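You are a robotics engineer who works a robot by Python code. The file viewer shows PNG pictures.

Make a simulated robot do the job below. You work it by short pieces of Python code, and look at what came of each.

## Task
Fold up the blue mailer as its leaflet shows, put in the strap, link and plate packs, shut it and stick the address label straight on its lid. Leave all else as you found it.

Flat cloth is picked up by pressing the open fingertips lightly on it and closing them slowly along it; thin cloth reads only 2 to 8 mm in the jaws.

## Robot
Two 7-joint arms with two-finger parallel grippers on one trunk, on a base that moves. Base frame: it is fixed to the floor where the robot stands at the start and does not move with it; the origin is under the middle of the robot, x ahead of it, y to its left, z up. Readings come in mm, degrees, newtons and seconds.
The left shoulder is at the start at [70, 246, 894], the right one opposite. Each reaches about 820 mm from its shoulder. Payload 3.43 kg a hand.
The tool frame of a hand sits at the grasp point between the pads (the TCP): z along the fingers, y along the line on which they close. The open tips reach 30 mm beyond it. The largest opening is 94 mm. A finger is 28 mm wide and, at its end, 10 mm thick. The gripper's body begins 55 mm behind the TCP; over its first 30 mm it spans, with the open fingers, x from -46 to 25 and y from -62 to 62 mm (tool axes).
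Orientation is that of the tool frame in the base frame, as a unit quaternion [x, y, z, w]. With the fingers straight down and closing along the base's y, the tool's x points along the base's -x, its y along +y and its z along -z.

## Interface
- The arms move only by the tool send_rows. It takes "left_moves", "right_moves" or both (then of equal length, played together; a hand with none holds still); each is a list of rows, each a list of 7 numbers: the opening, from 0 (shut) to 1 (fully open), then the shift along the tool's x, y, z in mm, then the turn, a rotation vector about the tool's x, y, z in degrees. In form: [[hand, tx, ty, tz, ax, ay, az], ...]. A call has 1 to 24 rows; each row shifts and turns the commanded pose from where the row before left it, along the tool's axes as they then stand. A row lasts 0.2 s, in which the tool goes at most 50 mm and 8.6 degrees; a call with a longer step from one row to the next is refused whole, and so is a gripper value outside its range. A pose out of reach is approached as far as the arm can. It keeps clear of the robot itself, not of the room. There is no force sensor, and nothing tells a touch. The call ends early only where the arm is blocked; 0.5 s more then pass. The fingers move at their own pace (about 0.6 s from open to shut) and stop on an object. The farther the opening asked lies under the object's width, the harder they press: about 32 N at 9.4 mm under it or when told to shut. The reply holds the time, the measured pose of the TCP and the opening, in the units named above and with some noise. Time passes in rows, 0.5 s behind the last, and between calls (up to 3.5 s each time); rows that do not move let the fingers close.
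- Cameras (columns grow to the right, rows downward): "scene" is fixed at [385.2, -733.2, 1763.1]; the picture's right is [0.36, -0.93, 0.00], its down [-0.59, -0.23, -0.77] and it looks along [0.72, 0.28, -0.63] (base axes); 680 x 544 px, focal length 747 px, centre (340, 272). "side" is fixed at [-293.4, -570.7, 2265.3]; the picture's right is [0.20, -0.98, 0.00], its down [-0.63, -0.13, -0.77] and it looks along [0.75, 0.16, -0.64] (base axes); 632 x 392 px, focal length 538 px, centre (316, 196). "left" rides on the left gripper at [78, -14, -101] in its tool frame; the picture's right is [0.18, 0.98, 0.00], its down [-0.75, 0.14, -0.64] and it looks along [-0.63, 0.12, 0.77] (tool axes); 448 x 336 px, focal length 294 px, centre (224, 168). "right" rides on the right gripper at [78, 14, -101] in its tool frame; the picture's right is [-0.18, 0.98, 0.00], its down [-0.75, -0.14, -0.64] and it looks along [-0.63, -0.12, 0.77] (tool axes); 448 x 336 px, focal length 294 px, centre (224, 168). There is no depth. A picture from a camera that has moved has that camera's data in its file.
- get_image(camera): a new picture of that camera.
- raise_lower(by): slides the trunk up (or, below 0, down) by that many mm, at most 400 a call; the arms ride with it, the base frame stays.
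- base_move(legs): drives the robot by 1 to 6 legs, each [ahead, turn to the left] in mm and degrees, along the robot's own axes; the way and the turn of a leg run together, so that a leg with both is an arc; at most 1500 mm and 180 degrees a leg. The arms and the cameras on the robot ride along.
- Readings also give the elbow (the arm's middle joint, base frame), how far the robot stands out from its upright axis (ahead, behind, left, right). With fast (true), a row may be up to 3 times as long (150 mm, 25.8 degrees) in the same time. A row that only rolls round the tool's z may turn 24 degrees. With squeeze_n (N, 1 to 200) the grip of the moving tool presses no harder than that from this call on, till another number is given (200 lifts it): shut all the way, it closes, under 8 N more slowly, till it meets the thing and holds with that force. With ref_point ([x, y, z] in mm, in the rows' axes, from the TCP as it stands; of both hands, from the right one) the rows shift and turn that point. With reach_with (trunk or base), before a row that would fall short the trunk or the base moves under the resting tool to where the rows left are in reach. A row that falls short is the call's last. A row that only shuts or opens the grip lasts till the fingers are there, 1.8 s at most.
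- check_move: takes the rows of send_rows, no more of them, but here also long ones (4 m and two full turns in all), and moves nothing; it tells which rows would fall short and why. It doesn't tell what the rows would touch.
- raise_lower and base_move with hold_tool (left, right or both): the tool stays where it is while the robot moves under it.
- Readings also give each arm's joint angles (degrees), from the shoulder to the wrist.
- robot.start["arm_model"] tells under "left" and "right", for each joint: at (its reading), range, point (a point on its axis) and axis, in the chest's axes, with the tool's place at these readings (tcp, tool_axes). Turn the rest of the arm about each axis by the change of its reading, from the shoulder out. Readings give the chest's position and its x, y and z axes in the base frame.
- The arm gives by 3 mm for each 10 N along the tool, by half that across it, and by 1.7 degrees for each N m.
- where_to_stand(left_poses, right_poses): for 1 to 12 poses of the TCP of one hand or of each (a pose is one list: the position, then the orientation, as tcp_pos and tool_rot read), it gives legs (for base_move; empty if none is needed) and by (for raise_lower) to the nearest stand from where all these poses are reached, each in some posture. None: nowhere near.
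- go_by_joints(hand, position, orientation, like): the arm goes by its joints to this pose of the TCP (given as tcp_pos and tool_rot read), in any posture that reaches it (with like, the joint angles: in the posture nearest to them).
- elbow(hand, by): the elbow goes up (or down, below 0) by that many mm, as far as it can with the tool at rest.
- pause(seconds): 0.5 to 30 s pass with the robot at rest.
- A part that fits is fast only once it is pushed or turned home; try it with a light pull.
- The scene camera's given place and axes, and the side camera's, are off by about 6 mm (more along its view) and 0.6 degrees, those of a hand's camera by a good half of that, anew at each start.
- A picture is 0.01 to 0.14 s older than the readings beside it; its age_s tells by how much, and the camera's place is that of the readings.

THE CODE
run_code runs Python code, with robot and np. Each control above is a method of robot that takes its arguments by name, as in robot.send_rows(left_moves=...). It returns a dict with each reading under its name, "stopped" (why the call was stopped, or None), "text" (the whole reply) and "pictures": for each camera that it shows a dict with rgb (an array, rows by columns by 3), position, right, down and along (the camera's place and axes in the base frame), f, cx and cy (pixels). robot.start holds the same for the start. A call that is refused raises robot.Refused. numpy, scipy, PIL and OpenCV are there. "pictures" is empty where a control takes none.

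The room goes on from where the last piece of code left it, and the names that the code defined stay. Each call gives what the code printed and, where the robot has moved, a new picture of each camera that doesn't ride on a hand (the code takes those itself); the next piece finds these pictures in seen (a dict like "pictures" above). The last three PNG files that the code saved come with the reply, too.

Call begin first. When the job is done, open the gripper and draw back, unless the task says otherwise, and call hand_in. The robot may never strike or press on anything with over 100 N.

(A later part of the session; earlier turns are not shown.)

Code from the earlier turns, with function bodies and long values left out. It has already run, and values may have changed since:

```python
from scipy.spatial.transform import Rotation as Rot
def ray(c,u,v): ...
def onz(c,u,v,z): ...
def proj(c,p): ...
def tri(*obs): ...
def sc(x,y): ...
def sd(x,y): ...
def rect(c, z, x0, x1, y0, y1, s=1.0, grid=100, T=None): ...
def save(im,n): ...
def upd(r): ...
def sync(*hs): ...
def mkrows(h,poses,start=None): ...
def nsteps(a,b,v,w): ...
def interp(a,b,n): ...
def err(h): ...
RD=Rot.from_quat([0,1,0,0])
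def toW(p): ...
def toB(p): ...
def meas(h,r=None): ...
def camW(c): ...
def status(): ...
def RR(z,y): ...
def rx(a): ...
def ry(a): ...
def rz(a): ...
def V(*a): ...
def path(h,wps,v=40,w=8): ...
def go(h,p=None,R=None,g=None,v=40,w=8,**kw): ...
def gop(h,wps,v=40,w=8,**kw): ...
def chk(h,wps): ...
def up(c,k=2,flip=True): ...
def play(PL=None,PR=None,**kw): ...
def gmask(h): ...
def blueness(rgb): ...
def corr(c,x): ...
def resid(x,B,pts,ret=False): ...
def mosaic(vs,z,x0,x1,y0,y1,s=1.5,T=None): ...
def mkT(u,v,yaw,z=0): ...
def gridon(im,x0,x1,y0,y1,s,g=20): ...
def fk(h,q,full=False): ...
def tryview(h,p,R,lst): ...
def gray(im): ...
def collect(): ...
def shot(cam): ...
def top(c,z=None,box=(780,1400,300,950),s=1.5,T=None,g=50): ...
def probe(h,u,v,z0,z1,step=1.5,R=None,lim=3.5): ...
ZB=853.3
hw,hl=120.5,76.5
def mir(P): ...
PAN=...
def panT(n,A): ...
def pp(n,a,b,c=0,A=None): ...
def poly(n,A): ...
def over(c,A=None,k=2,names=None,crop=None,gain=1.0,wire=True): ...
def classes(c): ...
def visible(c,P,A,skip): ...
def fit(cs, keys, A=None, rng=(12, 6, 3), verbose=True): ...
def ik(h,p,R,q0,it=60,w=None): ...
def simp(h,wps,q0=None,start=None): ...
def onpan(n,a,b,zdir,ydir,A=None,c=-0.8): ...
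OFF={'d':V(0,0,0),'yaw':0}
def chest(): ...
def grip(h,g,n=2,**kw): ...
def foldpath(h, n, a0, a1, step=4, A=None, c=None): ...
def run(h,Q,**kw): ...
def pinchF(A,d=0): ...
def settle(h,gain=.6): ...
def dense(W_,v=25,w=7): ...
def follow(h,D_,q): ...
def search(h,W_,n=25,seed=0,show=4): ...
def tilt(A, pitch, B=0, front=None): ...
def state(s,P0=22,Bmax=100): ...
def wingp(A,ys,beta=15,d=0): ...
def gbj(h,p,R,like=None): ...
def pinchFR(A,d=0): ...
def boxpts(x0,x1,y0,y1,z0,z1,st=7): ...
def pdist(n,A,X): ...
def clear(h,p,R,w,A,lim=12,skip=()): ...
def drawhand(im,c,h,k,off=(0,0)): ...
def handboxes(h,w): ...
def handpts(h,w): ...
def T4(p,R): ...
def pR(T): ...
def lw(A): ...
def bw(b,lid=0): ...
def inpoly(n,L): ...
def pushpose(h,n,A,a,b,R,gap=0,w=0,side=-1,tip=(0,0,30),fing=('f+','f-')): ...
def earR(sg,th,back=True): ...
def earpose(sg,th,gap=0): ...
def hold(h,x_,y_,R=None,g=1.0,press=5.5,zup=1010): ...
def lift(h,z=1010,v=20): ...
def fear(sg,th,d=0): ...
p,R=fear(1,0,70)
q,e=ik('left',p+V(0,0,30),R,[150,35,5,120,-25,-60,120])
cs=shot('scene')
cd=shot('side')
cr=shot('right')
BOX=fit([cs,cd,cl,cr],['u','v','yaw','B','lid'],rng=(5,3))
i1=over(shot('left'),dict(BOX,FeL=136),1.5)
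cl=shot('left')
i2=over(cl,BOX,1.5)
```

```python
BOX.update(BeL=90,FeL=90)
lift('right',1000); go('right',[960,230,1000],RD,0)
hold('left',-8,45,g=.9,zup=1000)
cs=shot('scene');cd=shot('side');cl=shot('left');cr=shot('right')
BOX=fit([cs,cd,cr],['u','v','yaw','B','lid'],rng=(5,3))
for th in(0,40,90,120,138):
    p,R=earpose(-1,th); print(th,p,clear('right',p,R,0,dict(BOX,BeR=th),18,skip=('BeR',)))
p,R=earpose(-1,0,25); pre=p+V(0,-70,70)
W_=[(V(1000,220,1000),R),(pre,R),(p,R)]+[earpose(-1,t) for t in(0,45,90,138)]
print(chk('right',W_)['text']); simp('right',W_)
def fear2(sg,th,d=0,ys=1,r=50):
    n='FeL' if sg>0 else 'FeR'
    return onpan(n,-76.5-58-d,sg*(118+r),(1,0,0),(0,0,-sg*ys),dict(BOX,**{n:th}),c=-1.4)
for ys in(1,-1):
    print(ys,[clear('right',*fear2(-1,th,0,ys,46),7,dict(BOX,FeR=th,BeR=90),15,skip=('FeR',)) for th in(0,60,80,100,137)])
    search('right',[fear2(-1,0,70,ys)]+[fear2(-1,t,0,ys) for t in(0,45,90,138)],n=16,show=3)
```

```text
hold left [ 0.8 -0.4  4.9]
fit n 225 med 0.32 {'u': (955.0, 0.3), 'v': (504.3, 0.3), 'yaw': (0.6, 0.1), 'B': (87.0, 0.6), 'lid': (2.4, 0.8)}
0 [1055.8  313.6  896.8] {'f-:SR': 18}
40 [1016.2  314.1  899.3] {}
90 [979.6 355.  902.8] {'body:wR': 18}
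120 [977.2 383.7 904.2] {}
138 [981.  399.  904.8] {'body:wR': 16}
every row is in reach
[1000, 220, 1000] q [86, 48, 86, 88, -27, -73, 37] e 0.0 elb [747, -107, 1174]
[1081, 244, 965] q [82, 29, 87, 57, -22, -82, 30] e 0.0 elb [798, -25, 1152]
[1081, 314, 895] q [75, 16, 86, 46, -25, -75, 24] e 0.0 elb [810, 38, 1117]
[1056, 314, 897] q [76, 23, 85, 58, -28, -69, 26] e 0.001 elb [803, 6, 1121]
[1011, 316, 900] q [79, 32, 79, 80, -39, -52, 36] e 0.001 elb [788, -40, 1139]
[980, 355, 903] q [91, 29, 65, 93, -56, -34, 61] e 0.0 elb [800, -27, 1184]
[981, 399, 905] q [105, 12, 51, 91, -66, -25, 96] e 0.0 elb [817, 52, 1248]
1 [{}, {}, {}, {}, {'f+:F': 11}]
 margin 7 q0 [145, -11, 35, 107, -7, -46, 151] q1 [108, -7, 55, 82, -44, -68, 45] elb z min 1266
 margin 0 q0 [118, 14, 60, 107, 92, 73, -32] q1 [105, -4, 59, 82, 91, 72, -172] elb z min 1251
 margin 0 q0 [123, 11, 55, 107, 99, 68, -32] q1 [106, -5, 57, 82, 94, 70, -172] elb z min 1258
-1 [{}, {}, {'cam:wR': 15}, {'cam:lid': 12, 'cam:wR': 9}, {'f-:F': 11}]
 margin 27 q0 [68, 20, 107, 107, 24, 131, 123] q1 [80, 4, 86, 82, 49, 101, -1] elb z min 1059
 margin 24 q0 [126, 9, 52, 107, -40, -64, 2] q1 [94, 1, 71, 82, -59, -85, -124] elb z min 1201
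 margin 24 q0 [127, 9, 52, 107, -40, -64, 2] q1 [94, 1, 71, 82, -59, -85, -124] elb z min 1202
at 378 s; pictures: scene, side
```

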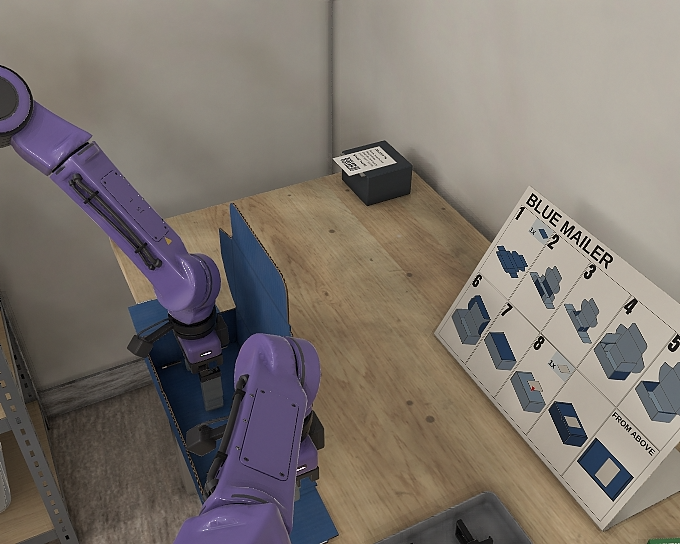

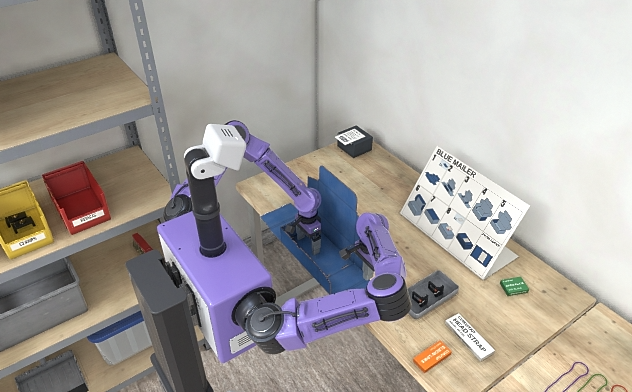

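```python
gop('right',W_[:2],v=20,w=7); settle('right'); go('right',*W_[2][:2],v=15); go('right',*earpose(-1,0),v=8)
run('right',[(*earpose(-1,t),0) for t in np.linspace(0,136,28)[1:]]); print(err('right'))
i1=over(shot('right'),dict(BOX,BeR=136),1.5)
run('right',[(*earpose(-1,t),0) for t in np.linspace(136,70,9)[1:]])
go('right',[965,340,1000],rx(10)*RD,1.0,v=20); go('right',[950,372,1000],RD)
cr=shot('right'); BOX['BeR']=90; i2=over(cr,BOX,1.5)
save(np.hstack([i1,i2]),'a.png'); save(top(cr,ZB+68,(860,1060,290,470),4,g=10),'b.png'); status()
```

```text
(array([-2.1,  0.7, -0.3]), array([ 0.1, -0. ,  0.1]))
left [947.2 549.2 882.7] w 85.1 err [ 0.6 -0.5  4.9] [-0.  -0.3 -0. ] q [122, 30, 28, 105, -52, -52, 63] elb [ 766.4  713.9 1301.7]
right [ 947.4  371.  1001.3] w 94.2 err [-2.6 -1.   1.3] [-0.1  0.2  0.2] q [118, 3, 58, 84, -33, -79, 87] elb [ 794.2   95.4 1310.6]
base [466.2 334.6] -0.2 chest [ 463.2  335.7 1188. ] t 396.6
at 397 s; pictures: scene, side, a.png, b.png
```

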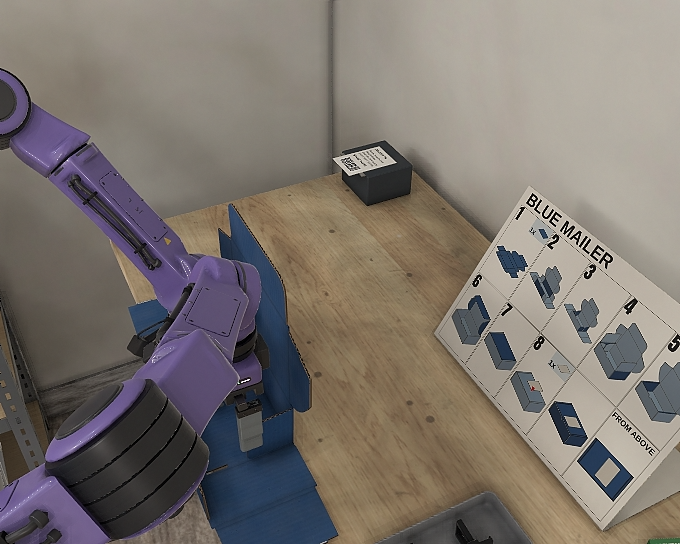

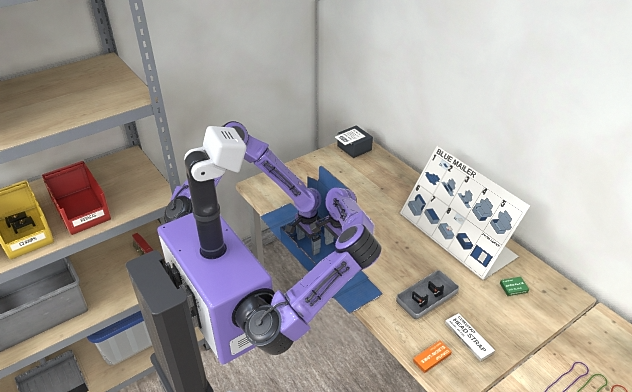

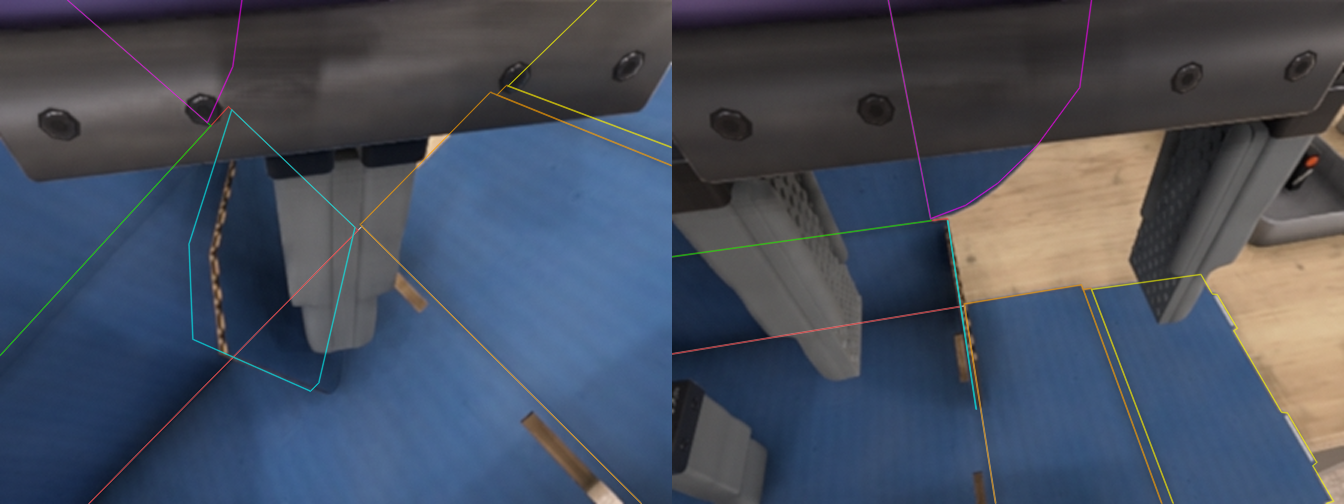

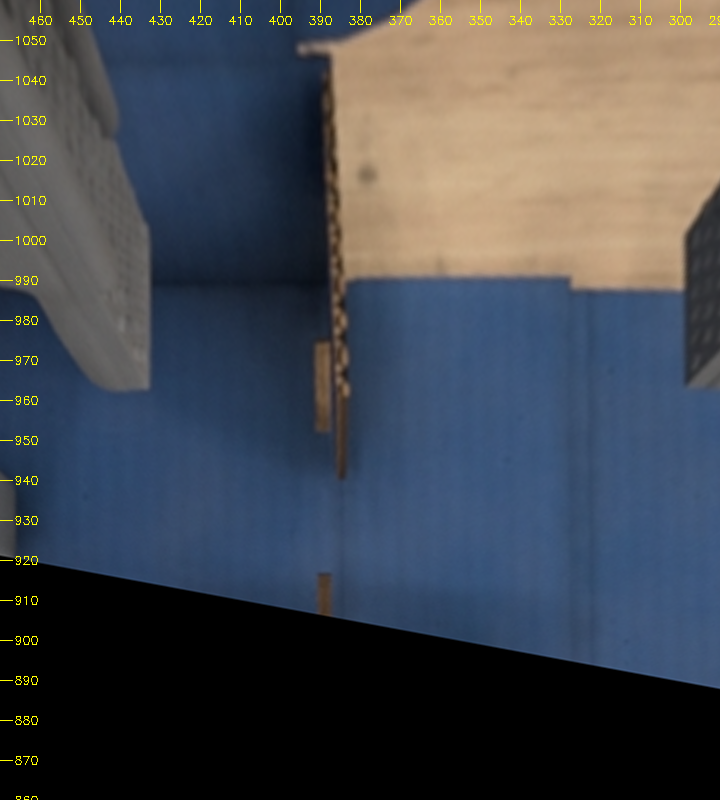

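```python
go('right',[965,330,1000],rx(10)*RD,0); go('right',*earpose(-1,65),v=20); settle('right')
run('right',[(*earpose(-1,t),0) for t in np.linspace(65,142,14)[1:]]); print(err('right'))
run('right',[(*earpose(-1,t),0) for t in np.linspace(142,70,9)[1:]])
go('right',[965,340,1000],rx(10)*RD,.4,v=20)
p,R=fear2(-1,0,70,-1,46); go('right',p+V(0,0,20),R)
lift('left',1000); hold('left',8,190,R=rz(-90)*RD,g=.85,zup=1000)
print(chk('right',[fear2(-1,t,0,-1,46) for t in(0,45,90,140)])['text'])
go('right',p); settle('right'); cr=shot('right'); save(over(cr),'a.png'); status()
```

```text
(array([ 0.7, -0.7,  0.1]), array([-0.3, -0.1, -0.1]))
hold left [0.4 0.4 4.9]
every row is in reach
left [961.4 694.8 882.7] w 80.0 err [0.4 0.4 4.9] [ 0.1 -0.   0. ] q [113, 58, 40, 97, -61, -70, -39] elb [ 701.3  820.9 1239. ]
right [878.2 338.7 982. ] w 38.0 err [ 0.5 -0.8  0.7] [-0.1  0.   0. ] q [107, 18, 70, 106, -53, -86, 17] elb [ 808.9   26.6 1267.1]
base [466.2 334.6] -0.2 chest [ 463.2  335.7 1193.8] t 421.2
at 421 s; pictures: scene, side, a.png
```

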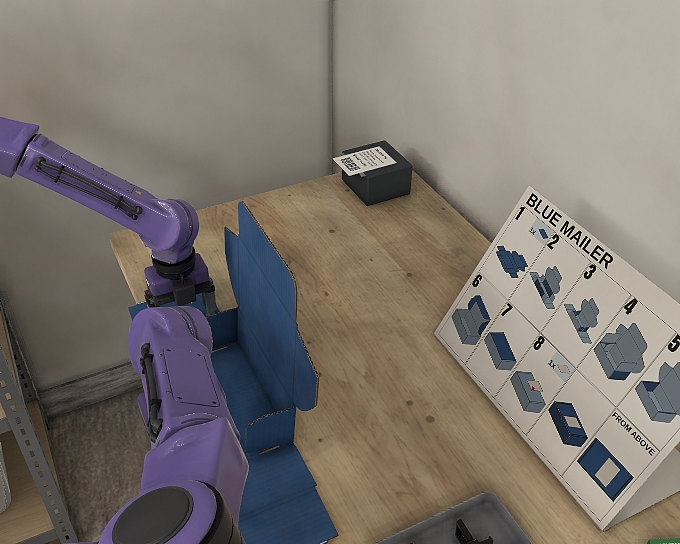

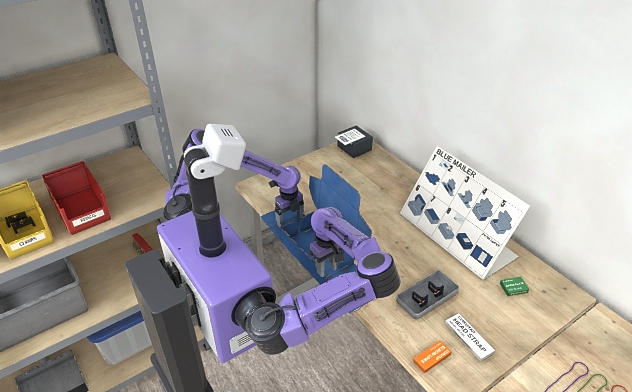

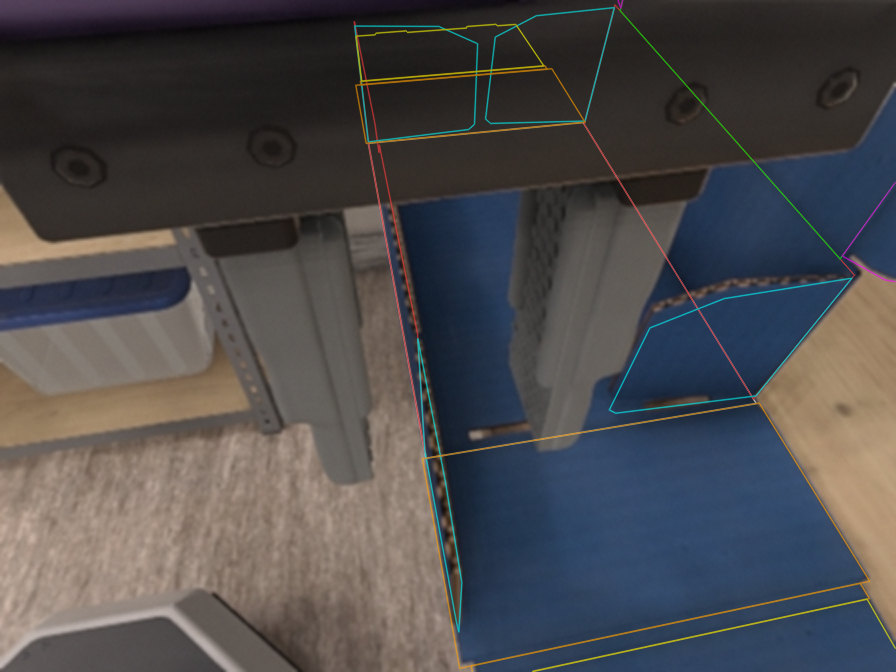

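```python
f_=lambda t,d=0:fear2(-1,t,d,-1,46)
go('right',*f_(0),v=12); print(grip('right',0),err('right'))
run('right',[(*f_(t),0) for t in np.linspace(0,137,24)[1:]]); print(err('right'))
run('right',[(*f_(t),0) for t in np.linspace(137,90,9)[1:]]); grip('right',.35)
go('right',f_(90)[0]+V(0,0,20),v=10);go('right',f_(90)[0]+V(-25,0,75),v=15); BOX['FeR']=90
go('right',[900,372,1010],rz(180)*RD); go('right',[900,330,1010],rz(90)*RD,1.0); go('right',[925,375,1010],RD)
cr=shot('right'); save(top(cr,ZB+68,(860,1060,290,470),4,g=10),'b.png')
go('right',[930,150,1000],rz(70)*RD)
cs=shot('scene');cd=shot('side');cl=shot('left');cr=shot('right')
BOX=fit([cs,cd,cr],['u','v','yaw','B','lid','wL','wR','tuck'],dict(BOX,B=85),rng=(8,5,3))
save(over(cr),'a.png'); save(over(cs,None,3,crop=(100,180,360,544),gain=1.4),'c.png')
```

```text
6.6 (array([-1.1, -0.9,  1.3]), array([-0.1, -0.2, -0.1]))
(array([ 0.5,  1.9, -0.4]), array([-0.2, -0.2,  0. ]))
fit n 297 med 0.22 {'u': (954.5, 0.2), 'v': (504.6, 0.4), 'yaw': (0.3, 0.1), 'B': (85.1, 0.7), 'lid': (0.6, 1.1), 'wL': (-1.8, 0.8), 'wR': (1.4, 0.9), 'tuck': (2.8, 0.8)}
at 443 s; pictures: scene, side, b.png, a.png, c.png
```

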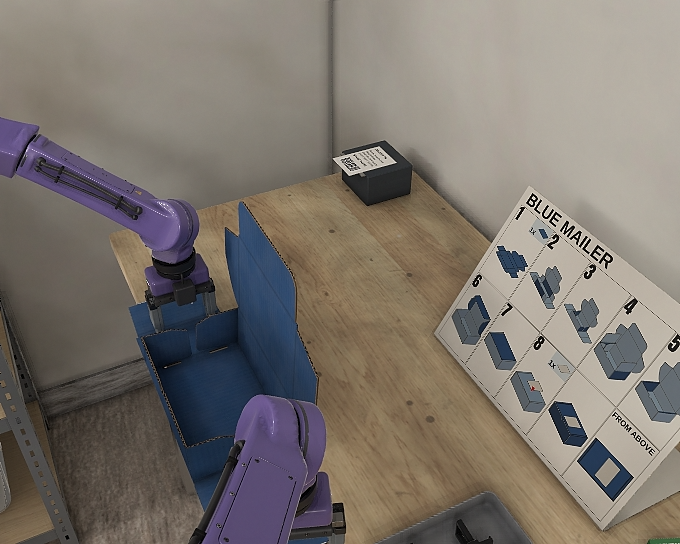

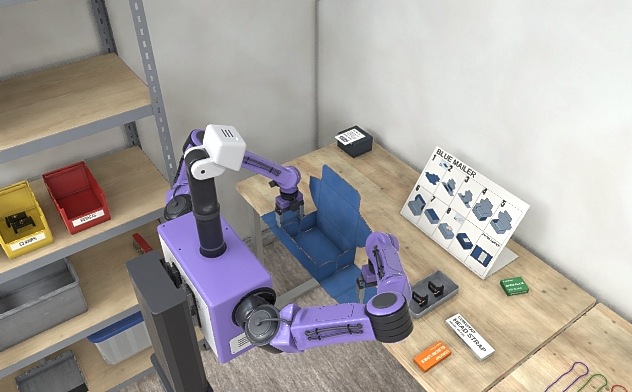

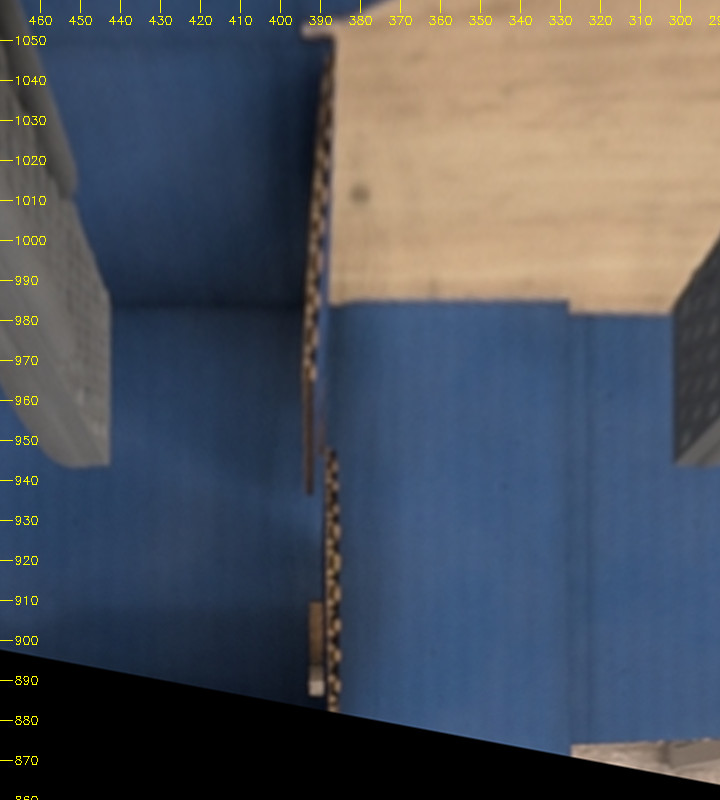

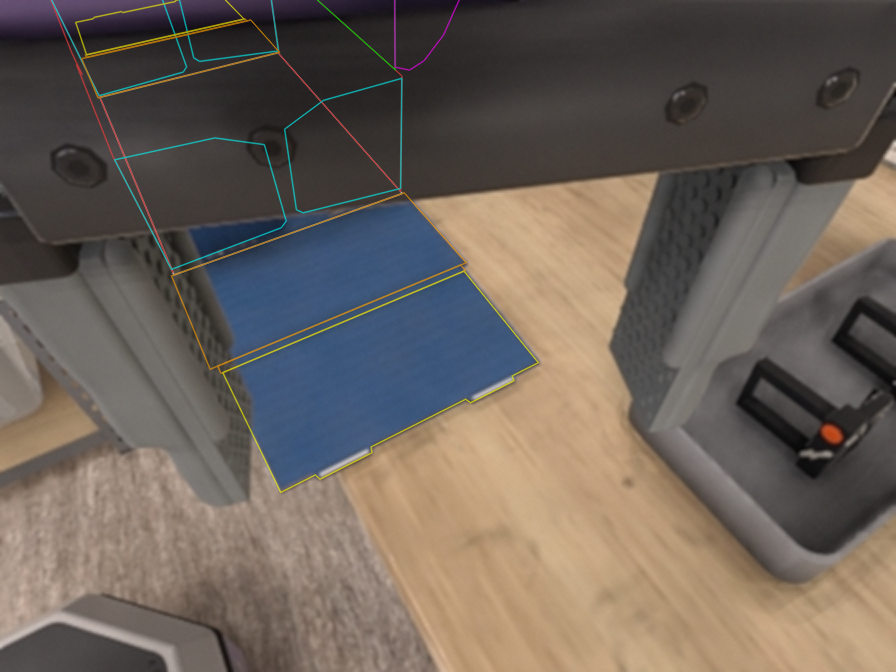

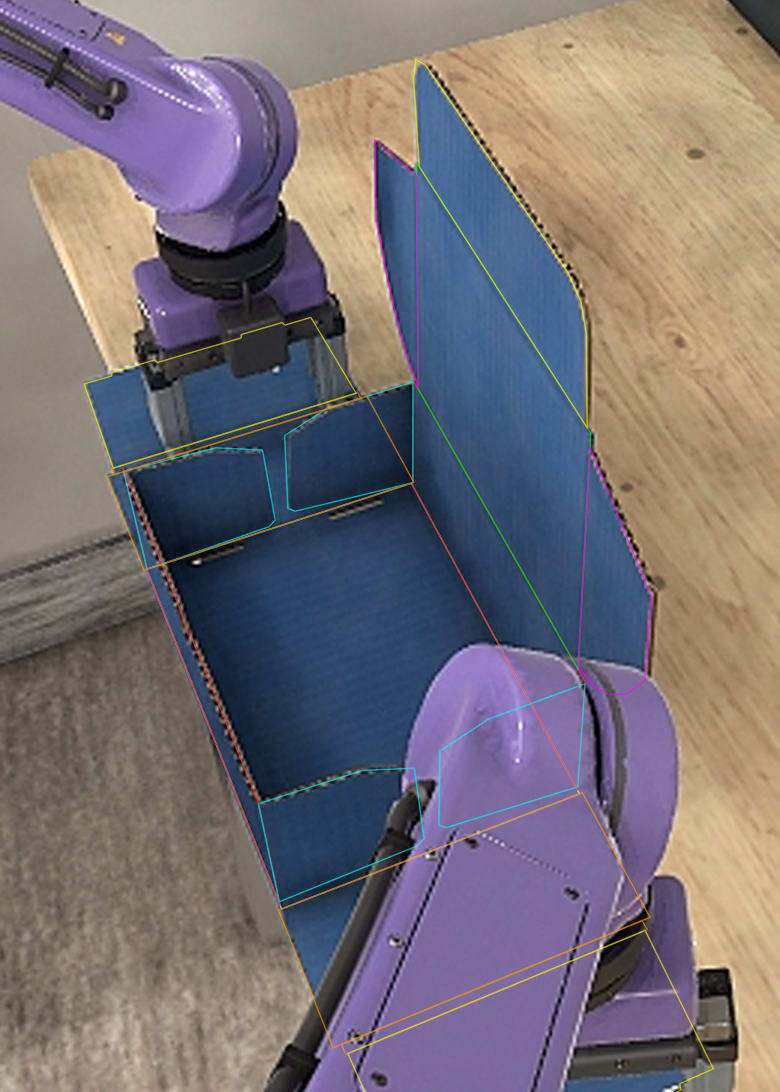

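```python
def panT(n,A):
    if n=='base':
        T=np.eye(4);T[:3,:3]=(rz(A['yaw'])*ry(A.get('pitch',0))*rx(A.get('roll',0))).as_matrix();T[:3,3]=[A['u'],A['v'],ZB+A.get('dz',0)];return T
    par,(o,ax),_=PAN[n]; o=V(*o,-1.4); Rm=Rot.from_rotvec(V(*ax,0)*np.radians(A.get(n,0))).as_matrix()
    H=np.eye(4);H[:3,:3]=Rm;H[:3,3]=o-Rm@o
    return panT(par,A)@H
BOX=fit([cs,cd,cr],['u','v','yaw','B','lid','wL','wR','tuck'],dict(BOX,BeR=94),rng=(5,3))
def rolled(sg,a,**kw):
    # side sg goes up by a degrees, about the other side's crease
    A=dict(BOX,roll=sg*a,dz=hw*np.sin(np.radians(a)),**kw); A['v']-=sg*hw*(1-np.cos(np.radians(a)))
    o='SR' if sg>0 else 'SL'; A[o]=max(A.get(o,0),a); return A
def pinchFW(h,A,d=0):
    sg=1 if h=='left' else -1
    return onpan('F',-138-d,sg*50,(1,0,0),(0,0,sg),A,c=-1.4)
def flap(sg,A,d=0):
    return onpan('IL' if sg>0 else 'IR',0,sg*(274+d),(0,-sg,0),(0,0,-sg),A,c=-1.4)
def sidestate(sg,s_,a0=12,top=89):
    return rolled(sg,a0*max(0,1-s_/.5),**{'SL' if sg>0 else 'SR':top*s_})
print(pinchFW('left',BOX)[1].apply([1,0,0]),flap(-1,BOX)[1].apply([1,0,0]))
for s_ in(0,.1,.25,.5,.75,1):
    A=sidestate(-1,s_); print(s_,flap(-1,A)[0],clear('right',*flap(-1,A),50 if s_==0 else 7,A,15,skip=('IR',)),clear('left',*pinchFW('left',A),7,A,15,skip=('F',)))
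p,R=flap(-1,sidestate(-1,0),60)
W_=[(p+V(0,0,60),R),(p,R)]+[flap(-1,sidestate(-1,s_)) for s_ in(0,.25,.5,.75,1)]
print(chk('right',W_)['text']); simp('right',W_)
print(chk('left',[(pinchFW('left',BOX,80)),pinchFW('left',BOX),pinchFW('left',rolled(-1,12))])['text'])
```

```text
fit n 289 med 0.27 {'u': (954.6, 0.2), 'v': (505.2, 0.4), 'yaw': (0.3, 0.1), 'B': (83.8, 0.8), 'lid': (1.9, 1.1), 'wL': (-1.8, 0.8), 'wR': (1.6, 0.8), 'tuck': (2.6, 0.8)}
[-0.  1.  0.] [-1. -0.  0.]
0 [956.2 239.5 934. ] {} {}
0.1 [956.2 242.2 940.8] {} {}
0.25 [956.1 250.6 949.8] {} {}
0.5 [956.  275.2 959.5] {} {}
0.75 [955.7 324.1 992.9] {} {}
1 [ 955.4  382.  1005.4] {} {}
every row is in reach
[957, 181, 1006] q [89, 63, 67, 97, 16, -63, -3] e 0.0 elb [689, -156, 1179]
[957, 181, 946] q [82, 59, 67, 91, 18, -64, -11] e 0.0 elb [703, -144, 1155]
[956, 240, 934] q [79, 52, 68, 92, 18, -55, -15] e 0.0 elb [727, -122, 1144]
[956, 251, 950] q [97, 49, 56, 99, 2, -43, 0] e 0.0 elb [740, -115, 1201]
[956, 275, 959] q [114, 37, 43, 102, -8, -35, 17] e 0.0 elb [764, -69, 1271]
[956, 324, 993] q [131, 10, 36, 99, -7, -41, 41] e 0.0 elb [766, 53, 1363]
[955, 382, 1005] q [134, -15, 35, 81, -1, -63, 62] e 0.0 elb [747, 179, 1367]
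every row is in reach
at 443 s; pictures: scene, side
```

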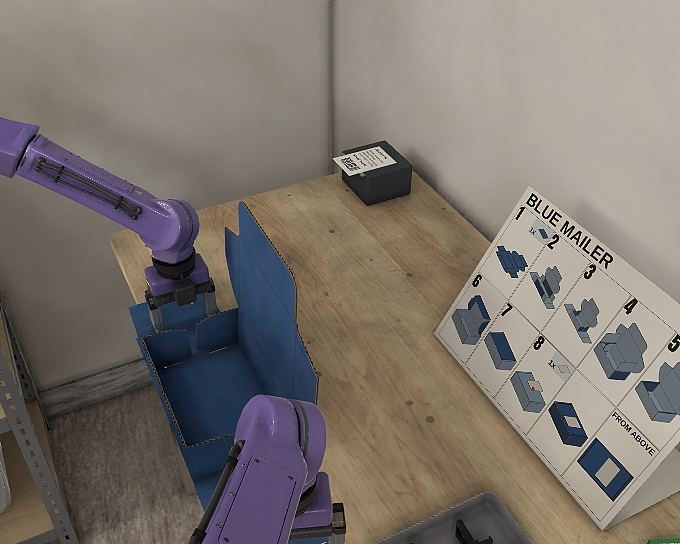

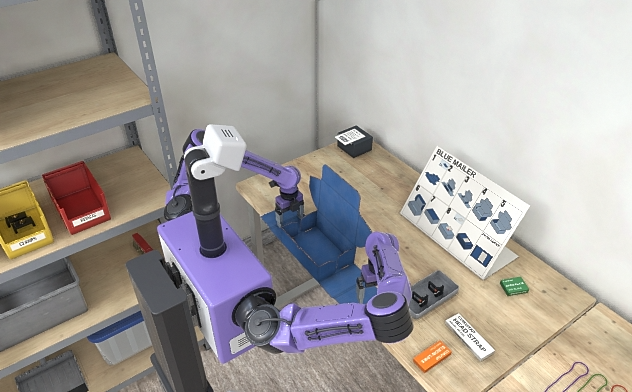

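```python
lift('left',1000); go('left',*pinchFW('left',BOX,85),.4); settle('left'); c0=shot('left')
go('left',*pinchFW('left',BOX),v=14); print(grip('left',0),err('left'))
go('right',*W_[0],.55,v=25,w=7)
run('left',[(*pinchFW('left',rolled(-1,a)),0) for a in np.linspace(0,12,7)[1:]]); print(err('left'))
go('right',*W_[1],v=15); settle('right')
cs=shot('scene');cd=shot('side');cr=shot('right'); A=rolled(-1,12)
save(np.hstack([over(c0),over(cr,A)]),'a.png'); save(over(cd,A,5,crop=(240,150,410,320)),'c.png'); status()
```

```text
7.2 (array([-0. ,  0.7,  0.3]), array([-0.2,  0.2, -0.1]))
(array([0.3, 0.1, 0.2]), array([0.2, 0.4, 0.1]))
left [877.4 568.8 926.9] w 7.1 err [0.2 0.  0.2] [0.2 0.4 0.2] q [123, 64, 39, 123, -62, -66, -23] elb [ 669.   835.6 1251. ]
right [956.1 181.7 947.1] w 51.4 err [-0.5  0.9  0.7] [-0.3  0.3 -0. ] q [84, 58, 65, 91, 20, -64, -11] elb [ 704.1 -142.2 1157.2]
base [466.2 334.6] -0.2 chest [ 463.7  336.2 1189.5] t 458.6
at 459 s; pictures: scene, side, a.png, c.png
```

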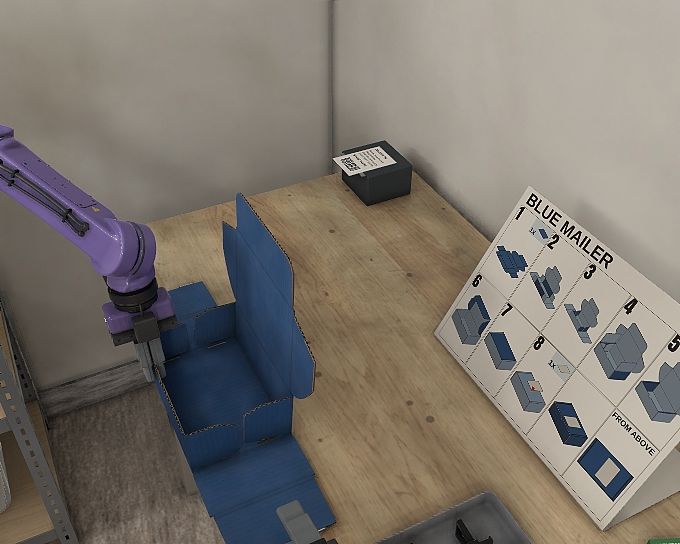

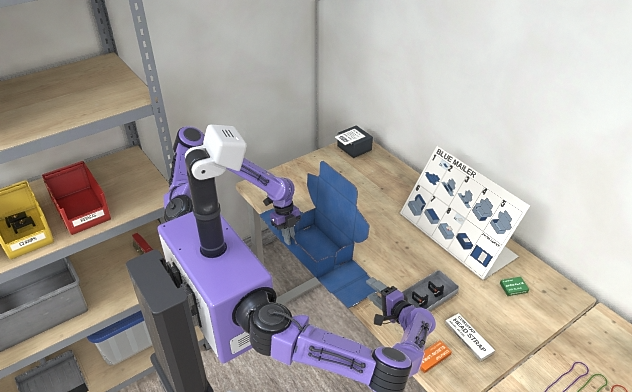

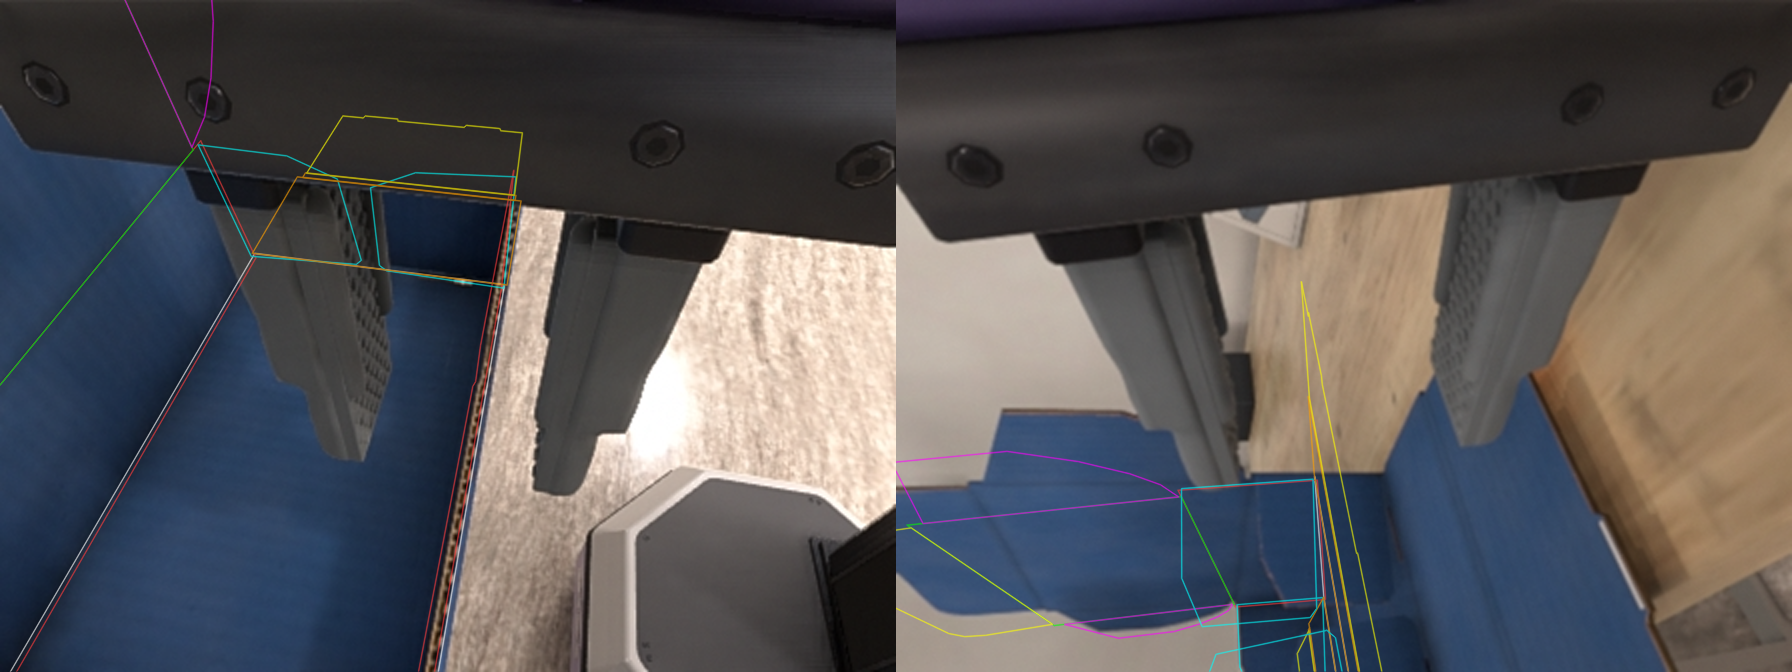

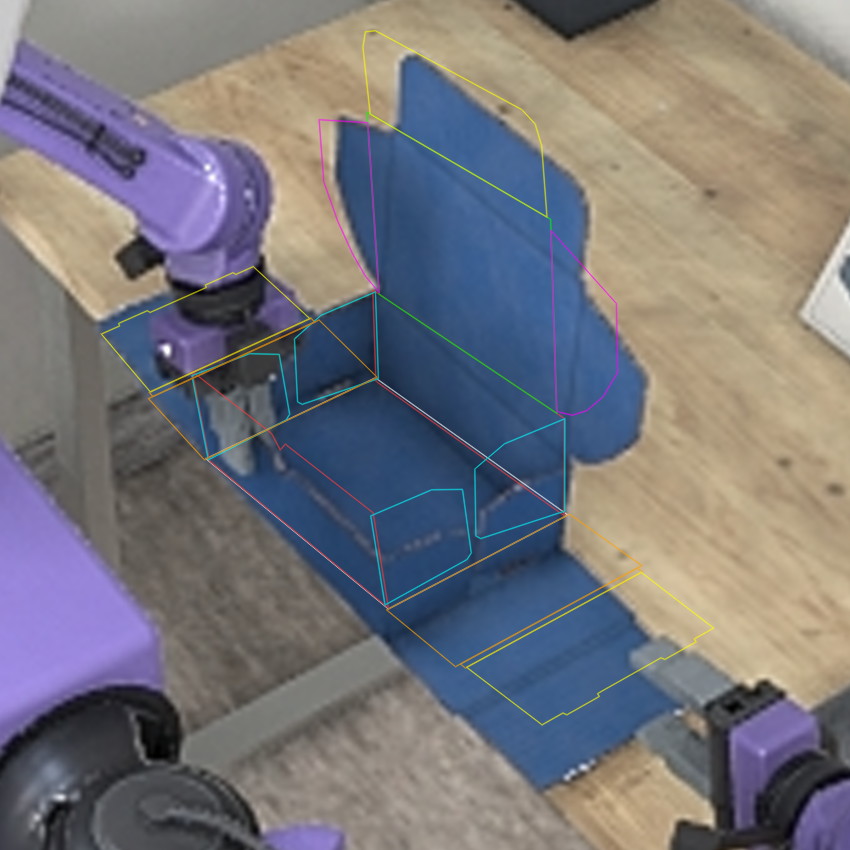

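```python
run('left',[(*pinchFW('left',rolled(-1,a)),0) for a in np.linspace(12,0,7)[1:]]); grip('left',.3)
cs=shot('scene');cd=shot('side');cr=shot('right')
BOX=fit([cs,cd,cr],['u','v','yaw','B','lid'],rng=(8,5,3))
def tilted(a,**kw):
    A=dict(BOX,pitch=a,dz=hl*np.sin(np.radians(a)),**kw); A['u']+=hl*(1-np.cos(np.radians(a))); return A
def flap(sg,A,d=0,x_=-32):
    return onpan('IL' if sg>0 else 'IR',x_,sg*(272+d),(0,-sg,0),(0,0,-sg),A,c=-1.4)
def flap(sg,A,d=0,x_=-32):
    return onpan('IL' if sg>0 else 'IR',x_,sg*(272+d),(0,-sg,0),(0,0,-sg),A,c=-1.4)
def sidestate(sg,s_,a0=23,top=89):
    return tilted(a0*max(0,1-s_/.5),**{'SL' if sg>0 else 'SR':12+(top-12)*s_})
def appr(sg,d):
    p,R=flap(sg,sidestate(sg,0),d); return p-panT('base',tilted(23))[:3,2]*13,R
for d in(60,0): print(appr(-1,d)[0],clear('right',*appr(-1,d),66,tilted(23),15))
for s_ in(0,.1,.25,.5,.75,1):
    A=sidestate(-1,s_); print(s_,flap(-1,A)[0],clear('right',*flap(-1,A),7,A,15,skip=('IR',)),clear('left',*pinchFW('left',A),7,A,15,skip=('F',)))
go('left',*pinchFW('left',BOX),v=5); print(grip('left',0),err('left'))
go('right',appr(-1,70)[0]+V(0,0,25),appr(-1,70)[1],.7,v=15,w=6)
run('left',[(*pinchFW('left',tilted(a)),0) for a in np.linspace(0,23,9)[1:]]); print(err('left'))
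go('right',*appr(-1,60),v=10); settle('right')
cs=shot('scene');cd=shot('side');cr=shot('right'); A=tilted(23)
save(over(cr,A),'a.png'); save(over(cd,A,5,crop=(240,150,410,320)),'c.png'); status()
```

```text
fit n 399 med 0.3 {'u': (959.8, 0.3), 'v': (506.3, 0.4), 'yaw': (0.8, 0.1), 'B': (84.7, 0.4), 'lid': (0.8, 0.5)}
[952.8 178.7 922.9] {}
[947.1 237.3 911.4] {'f-:table': 11, 'f-:IR': 11, 'body:table': 14}
0 [952.2 237.4 923.4] {} {}
0.1 [952.9 243.  934.7] {} {}
0.25 [949.1 256.1 950.6] {} {}
0.5 [931.  289.  968.8] {} {}
0.75 [930.4 332.9 994. ] {} {}
1 [ 929.6  382.7 1003.4] {} {}
7.0 (array([-1.1,  0.8,  0.3]), array([0.1, 0.3, 0. ]))
(array([0.5, 1. , 0.9]), array([-0.1,  0.1,  0.2]))
left [918.2 556.8 969.3] w 7.0 err [0.5 1.2 0.7] [-0.   0.1  0.2] q [119, 38, 44, 97, -24, -95, -22] elb [ 754.3  746.7 1288.7]
right [954.1 178.2 923.3] w 65.5 err [ 1.2 -0.5  0.4] [-0.1  0.1  0.1] q [82, 53, 62, 84, 25, -73, 10] elb [ 725.2 -126.6 1153.4]
base [466.2 334.6] -0.2 chest [ 464.2  337.  1190.2] t 468.3
at 468 s; pictures: scene, side, a.png, c.png
```

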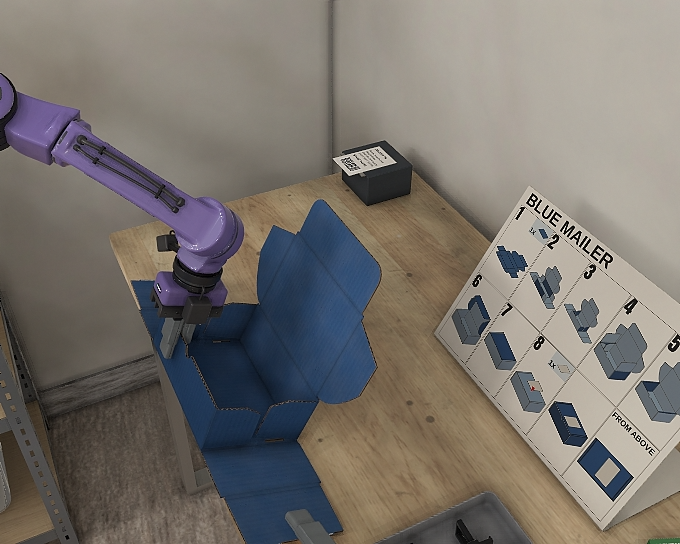

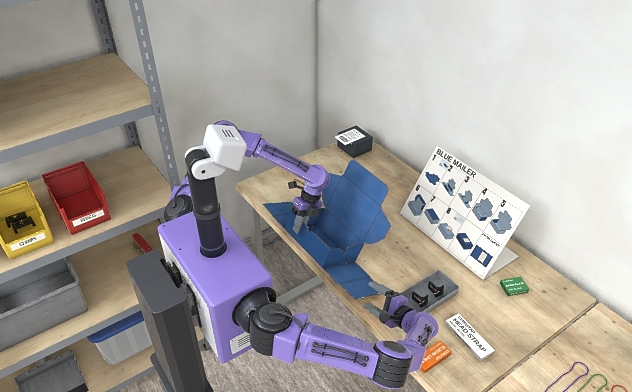

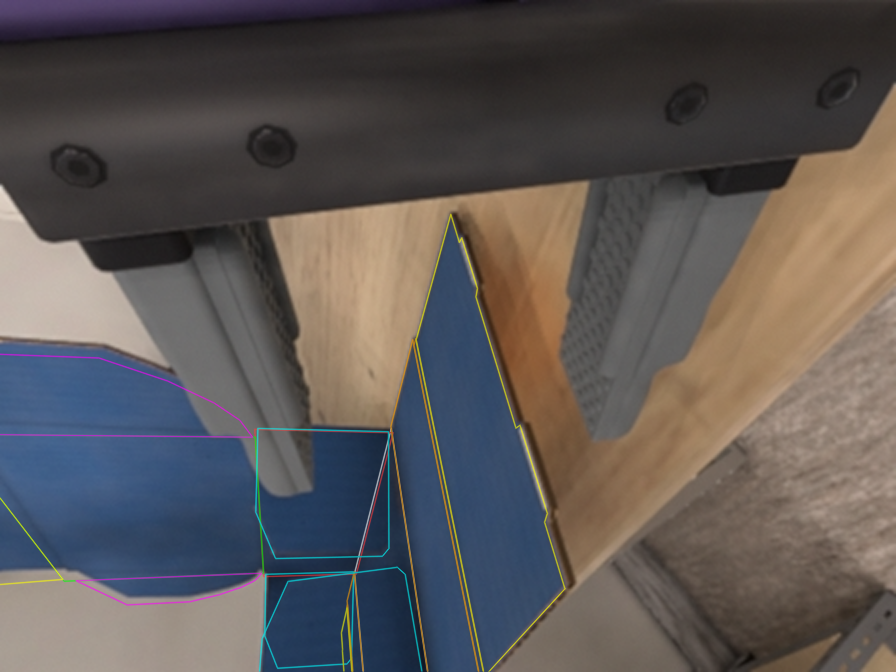

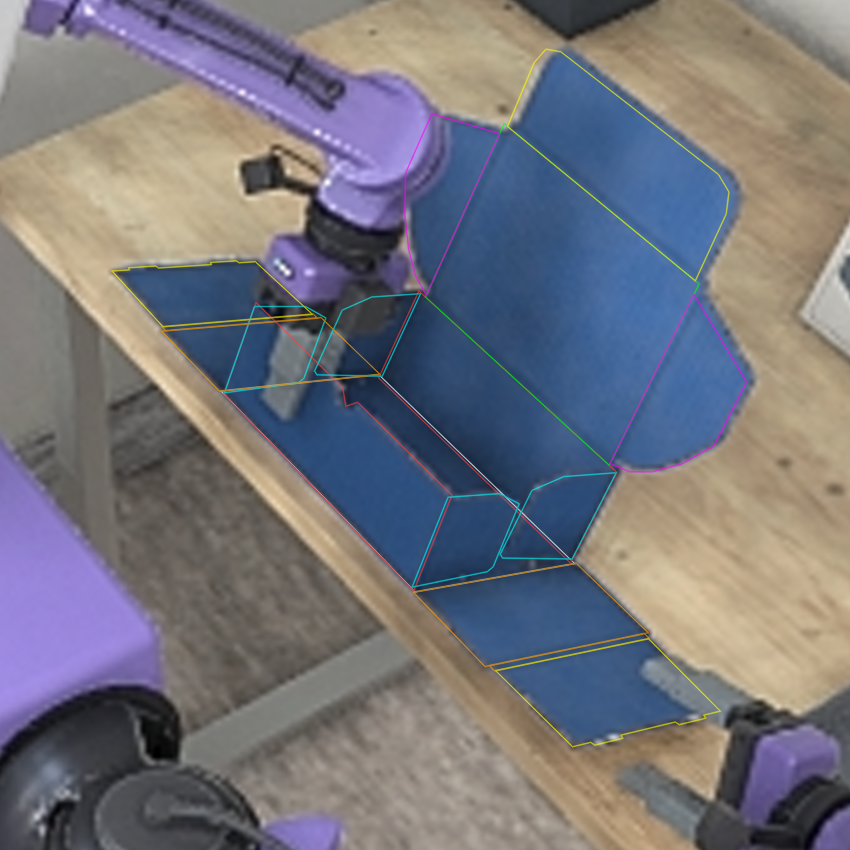

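```python
go('right',*appr(-1,0),v=12); go('right',*flap(-1,sidestate(-1,0)),v=6); print(grip('right',0),err('right'))
ss=np.linspace(0,.5,13)[1:]
play(PL=[(*pinchFW('left',sidestate(-1,s_)),0) for s_ in ss],PR=[(*flap(-1,sidestate(-1,s_)),0) for s_ in ss]); print(err('left'),err('right'))
run('right',[(*flap(-1,sidestate(-1,s_)),0) for s_ in np.linspace(.5,1,13)[1:]]); status()
cs=shot('scene');cd=shot('side');cr=shot('right'); A=sidestate(-1,1)
save(np.hstack([over(shot('left'),A),over(cr,A)]),'a.png'); save(over(cd,A,5,crop=(240,150,410,320)),'c.png')
```

```text
6.6 (array([-0. ,  0.5, -0.8]), array([-0.3,  0.1,  0. ]))
(array([-0.3, -1. ,  0.6]), array([-0.1,  0.3,  0. ])) (array([ 0.3, -0.1, -0.3]), array([-0.3, -0.1, -0.1]))
left [881.7 554.  914. ] w 7.0 err [-0.4 -1.2  0.6] [0.2 0.4 0.2] q [122, 50, 39, 121, -66, -68, -9] elb [ 718.3  785.7 1279.6]
right [ 929.3  382.4 1002.5] w 6.6 err [-0.4 -0.3 -0.9] [-0.3  0.3  0.1] q [137, -14, 37, 88, -4, -60, 64] elb [ 742.9  176.2 1376.1]
base [466.2 334.6] -0.2 chest [ 465.5  335.7 1192.7] t 477.9
at 478 s; pictures: scene, side, a.png, c.png
```

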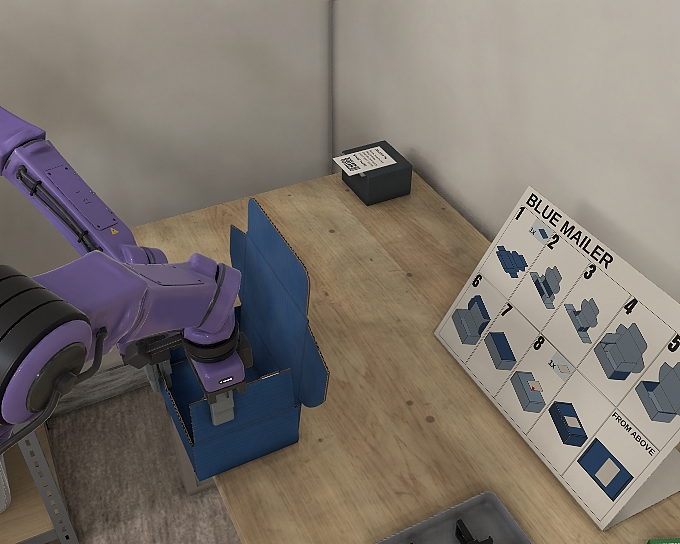

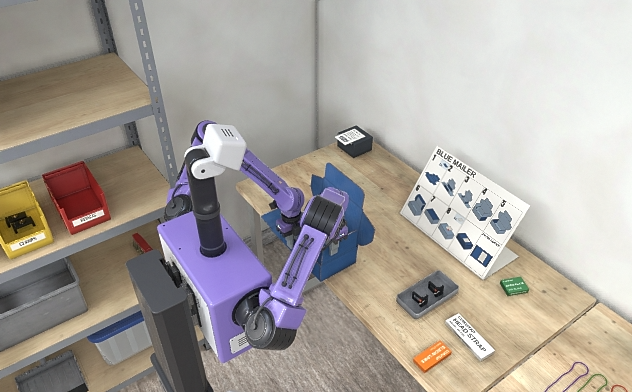

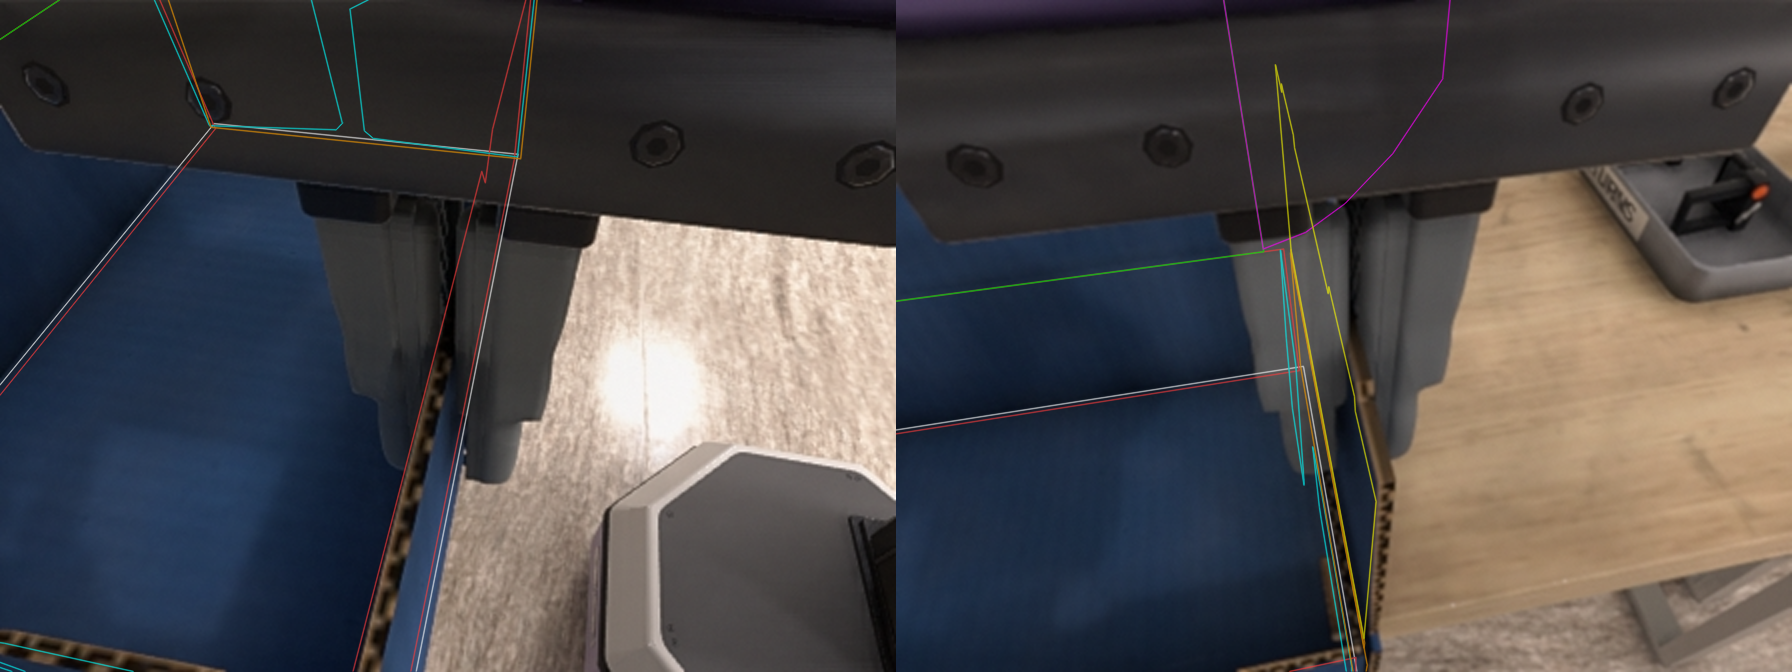

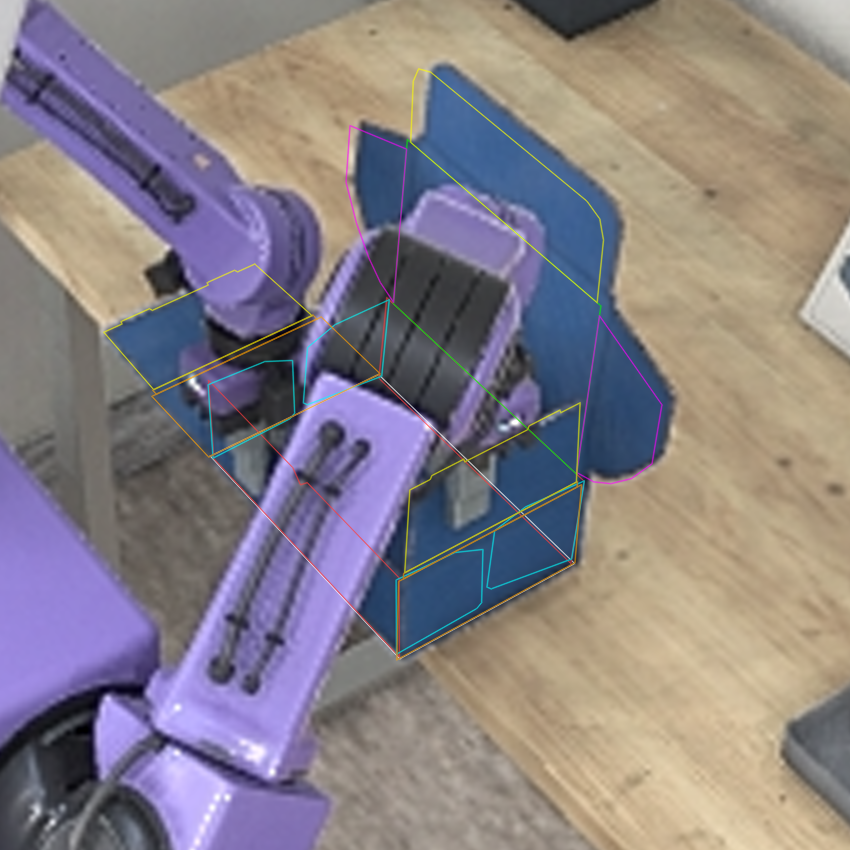

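```python
run('right',[(*flap(-1,dict(BOX,SR=a)),0) for a in np.linspace(89,55,9)[1:]]); grip('right',.5)
go('right',*flap(-1,dict(BOX,SR=55),65),v=15)
grip('left',.35); go('left',*pinchFW('left',BOX,85),v=15)
go('right',[900,180,1060],rz(60)*RD,1.0); go('left',[900,760,1060],rz(-60)*RD,1.0)
cs=shot('scene');cd=shot('side');cr=shot('right');cl=shot('left')
BOX=fit([cs,cd,cr,cl],['u','v','yaw','B','lid','SR','IR','F'],dict(BOX,B=82,SR=55),rng=(8,5,3))
save(np.hstack([over(cl),over(cr)]),'a.png'); save(over(cd,None,5,crop=(240,150,410,320)),'c.png');save(over(cs,None,3,crop=(100,180,360,544),gain=1.4),'b.png')
```

```text
fit n 358 med 0.32 {'u': (960.5, 0.3), 'v': (504.7, 0.3), 'yaw': (1.1, 0.1), 'B': (82.9, 0.4), 'lid': (-0.0, 0.5), 'SR': (51.4, 0.4), 'IR': (1.6, 15.3), 'F': (81.9, 0.7)}
at 489 s; pictures: scene, side, a.png, c.png, b.png
```

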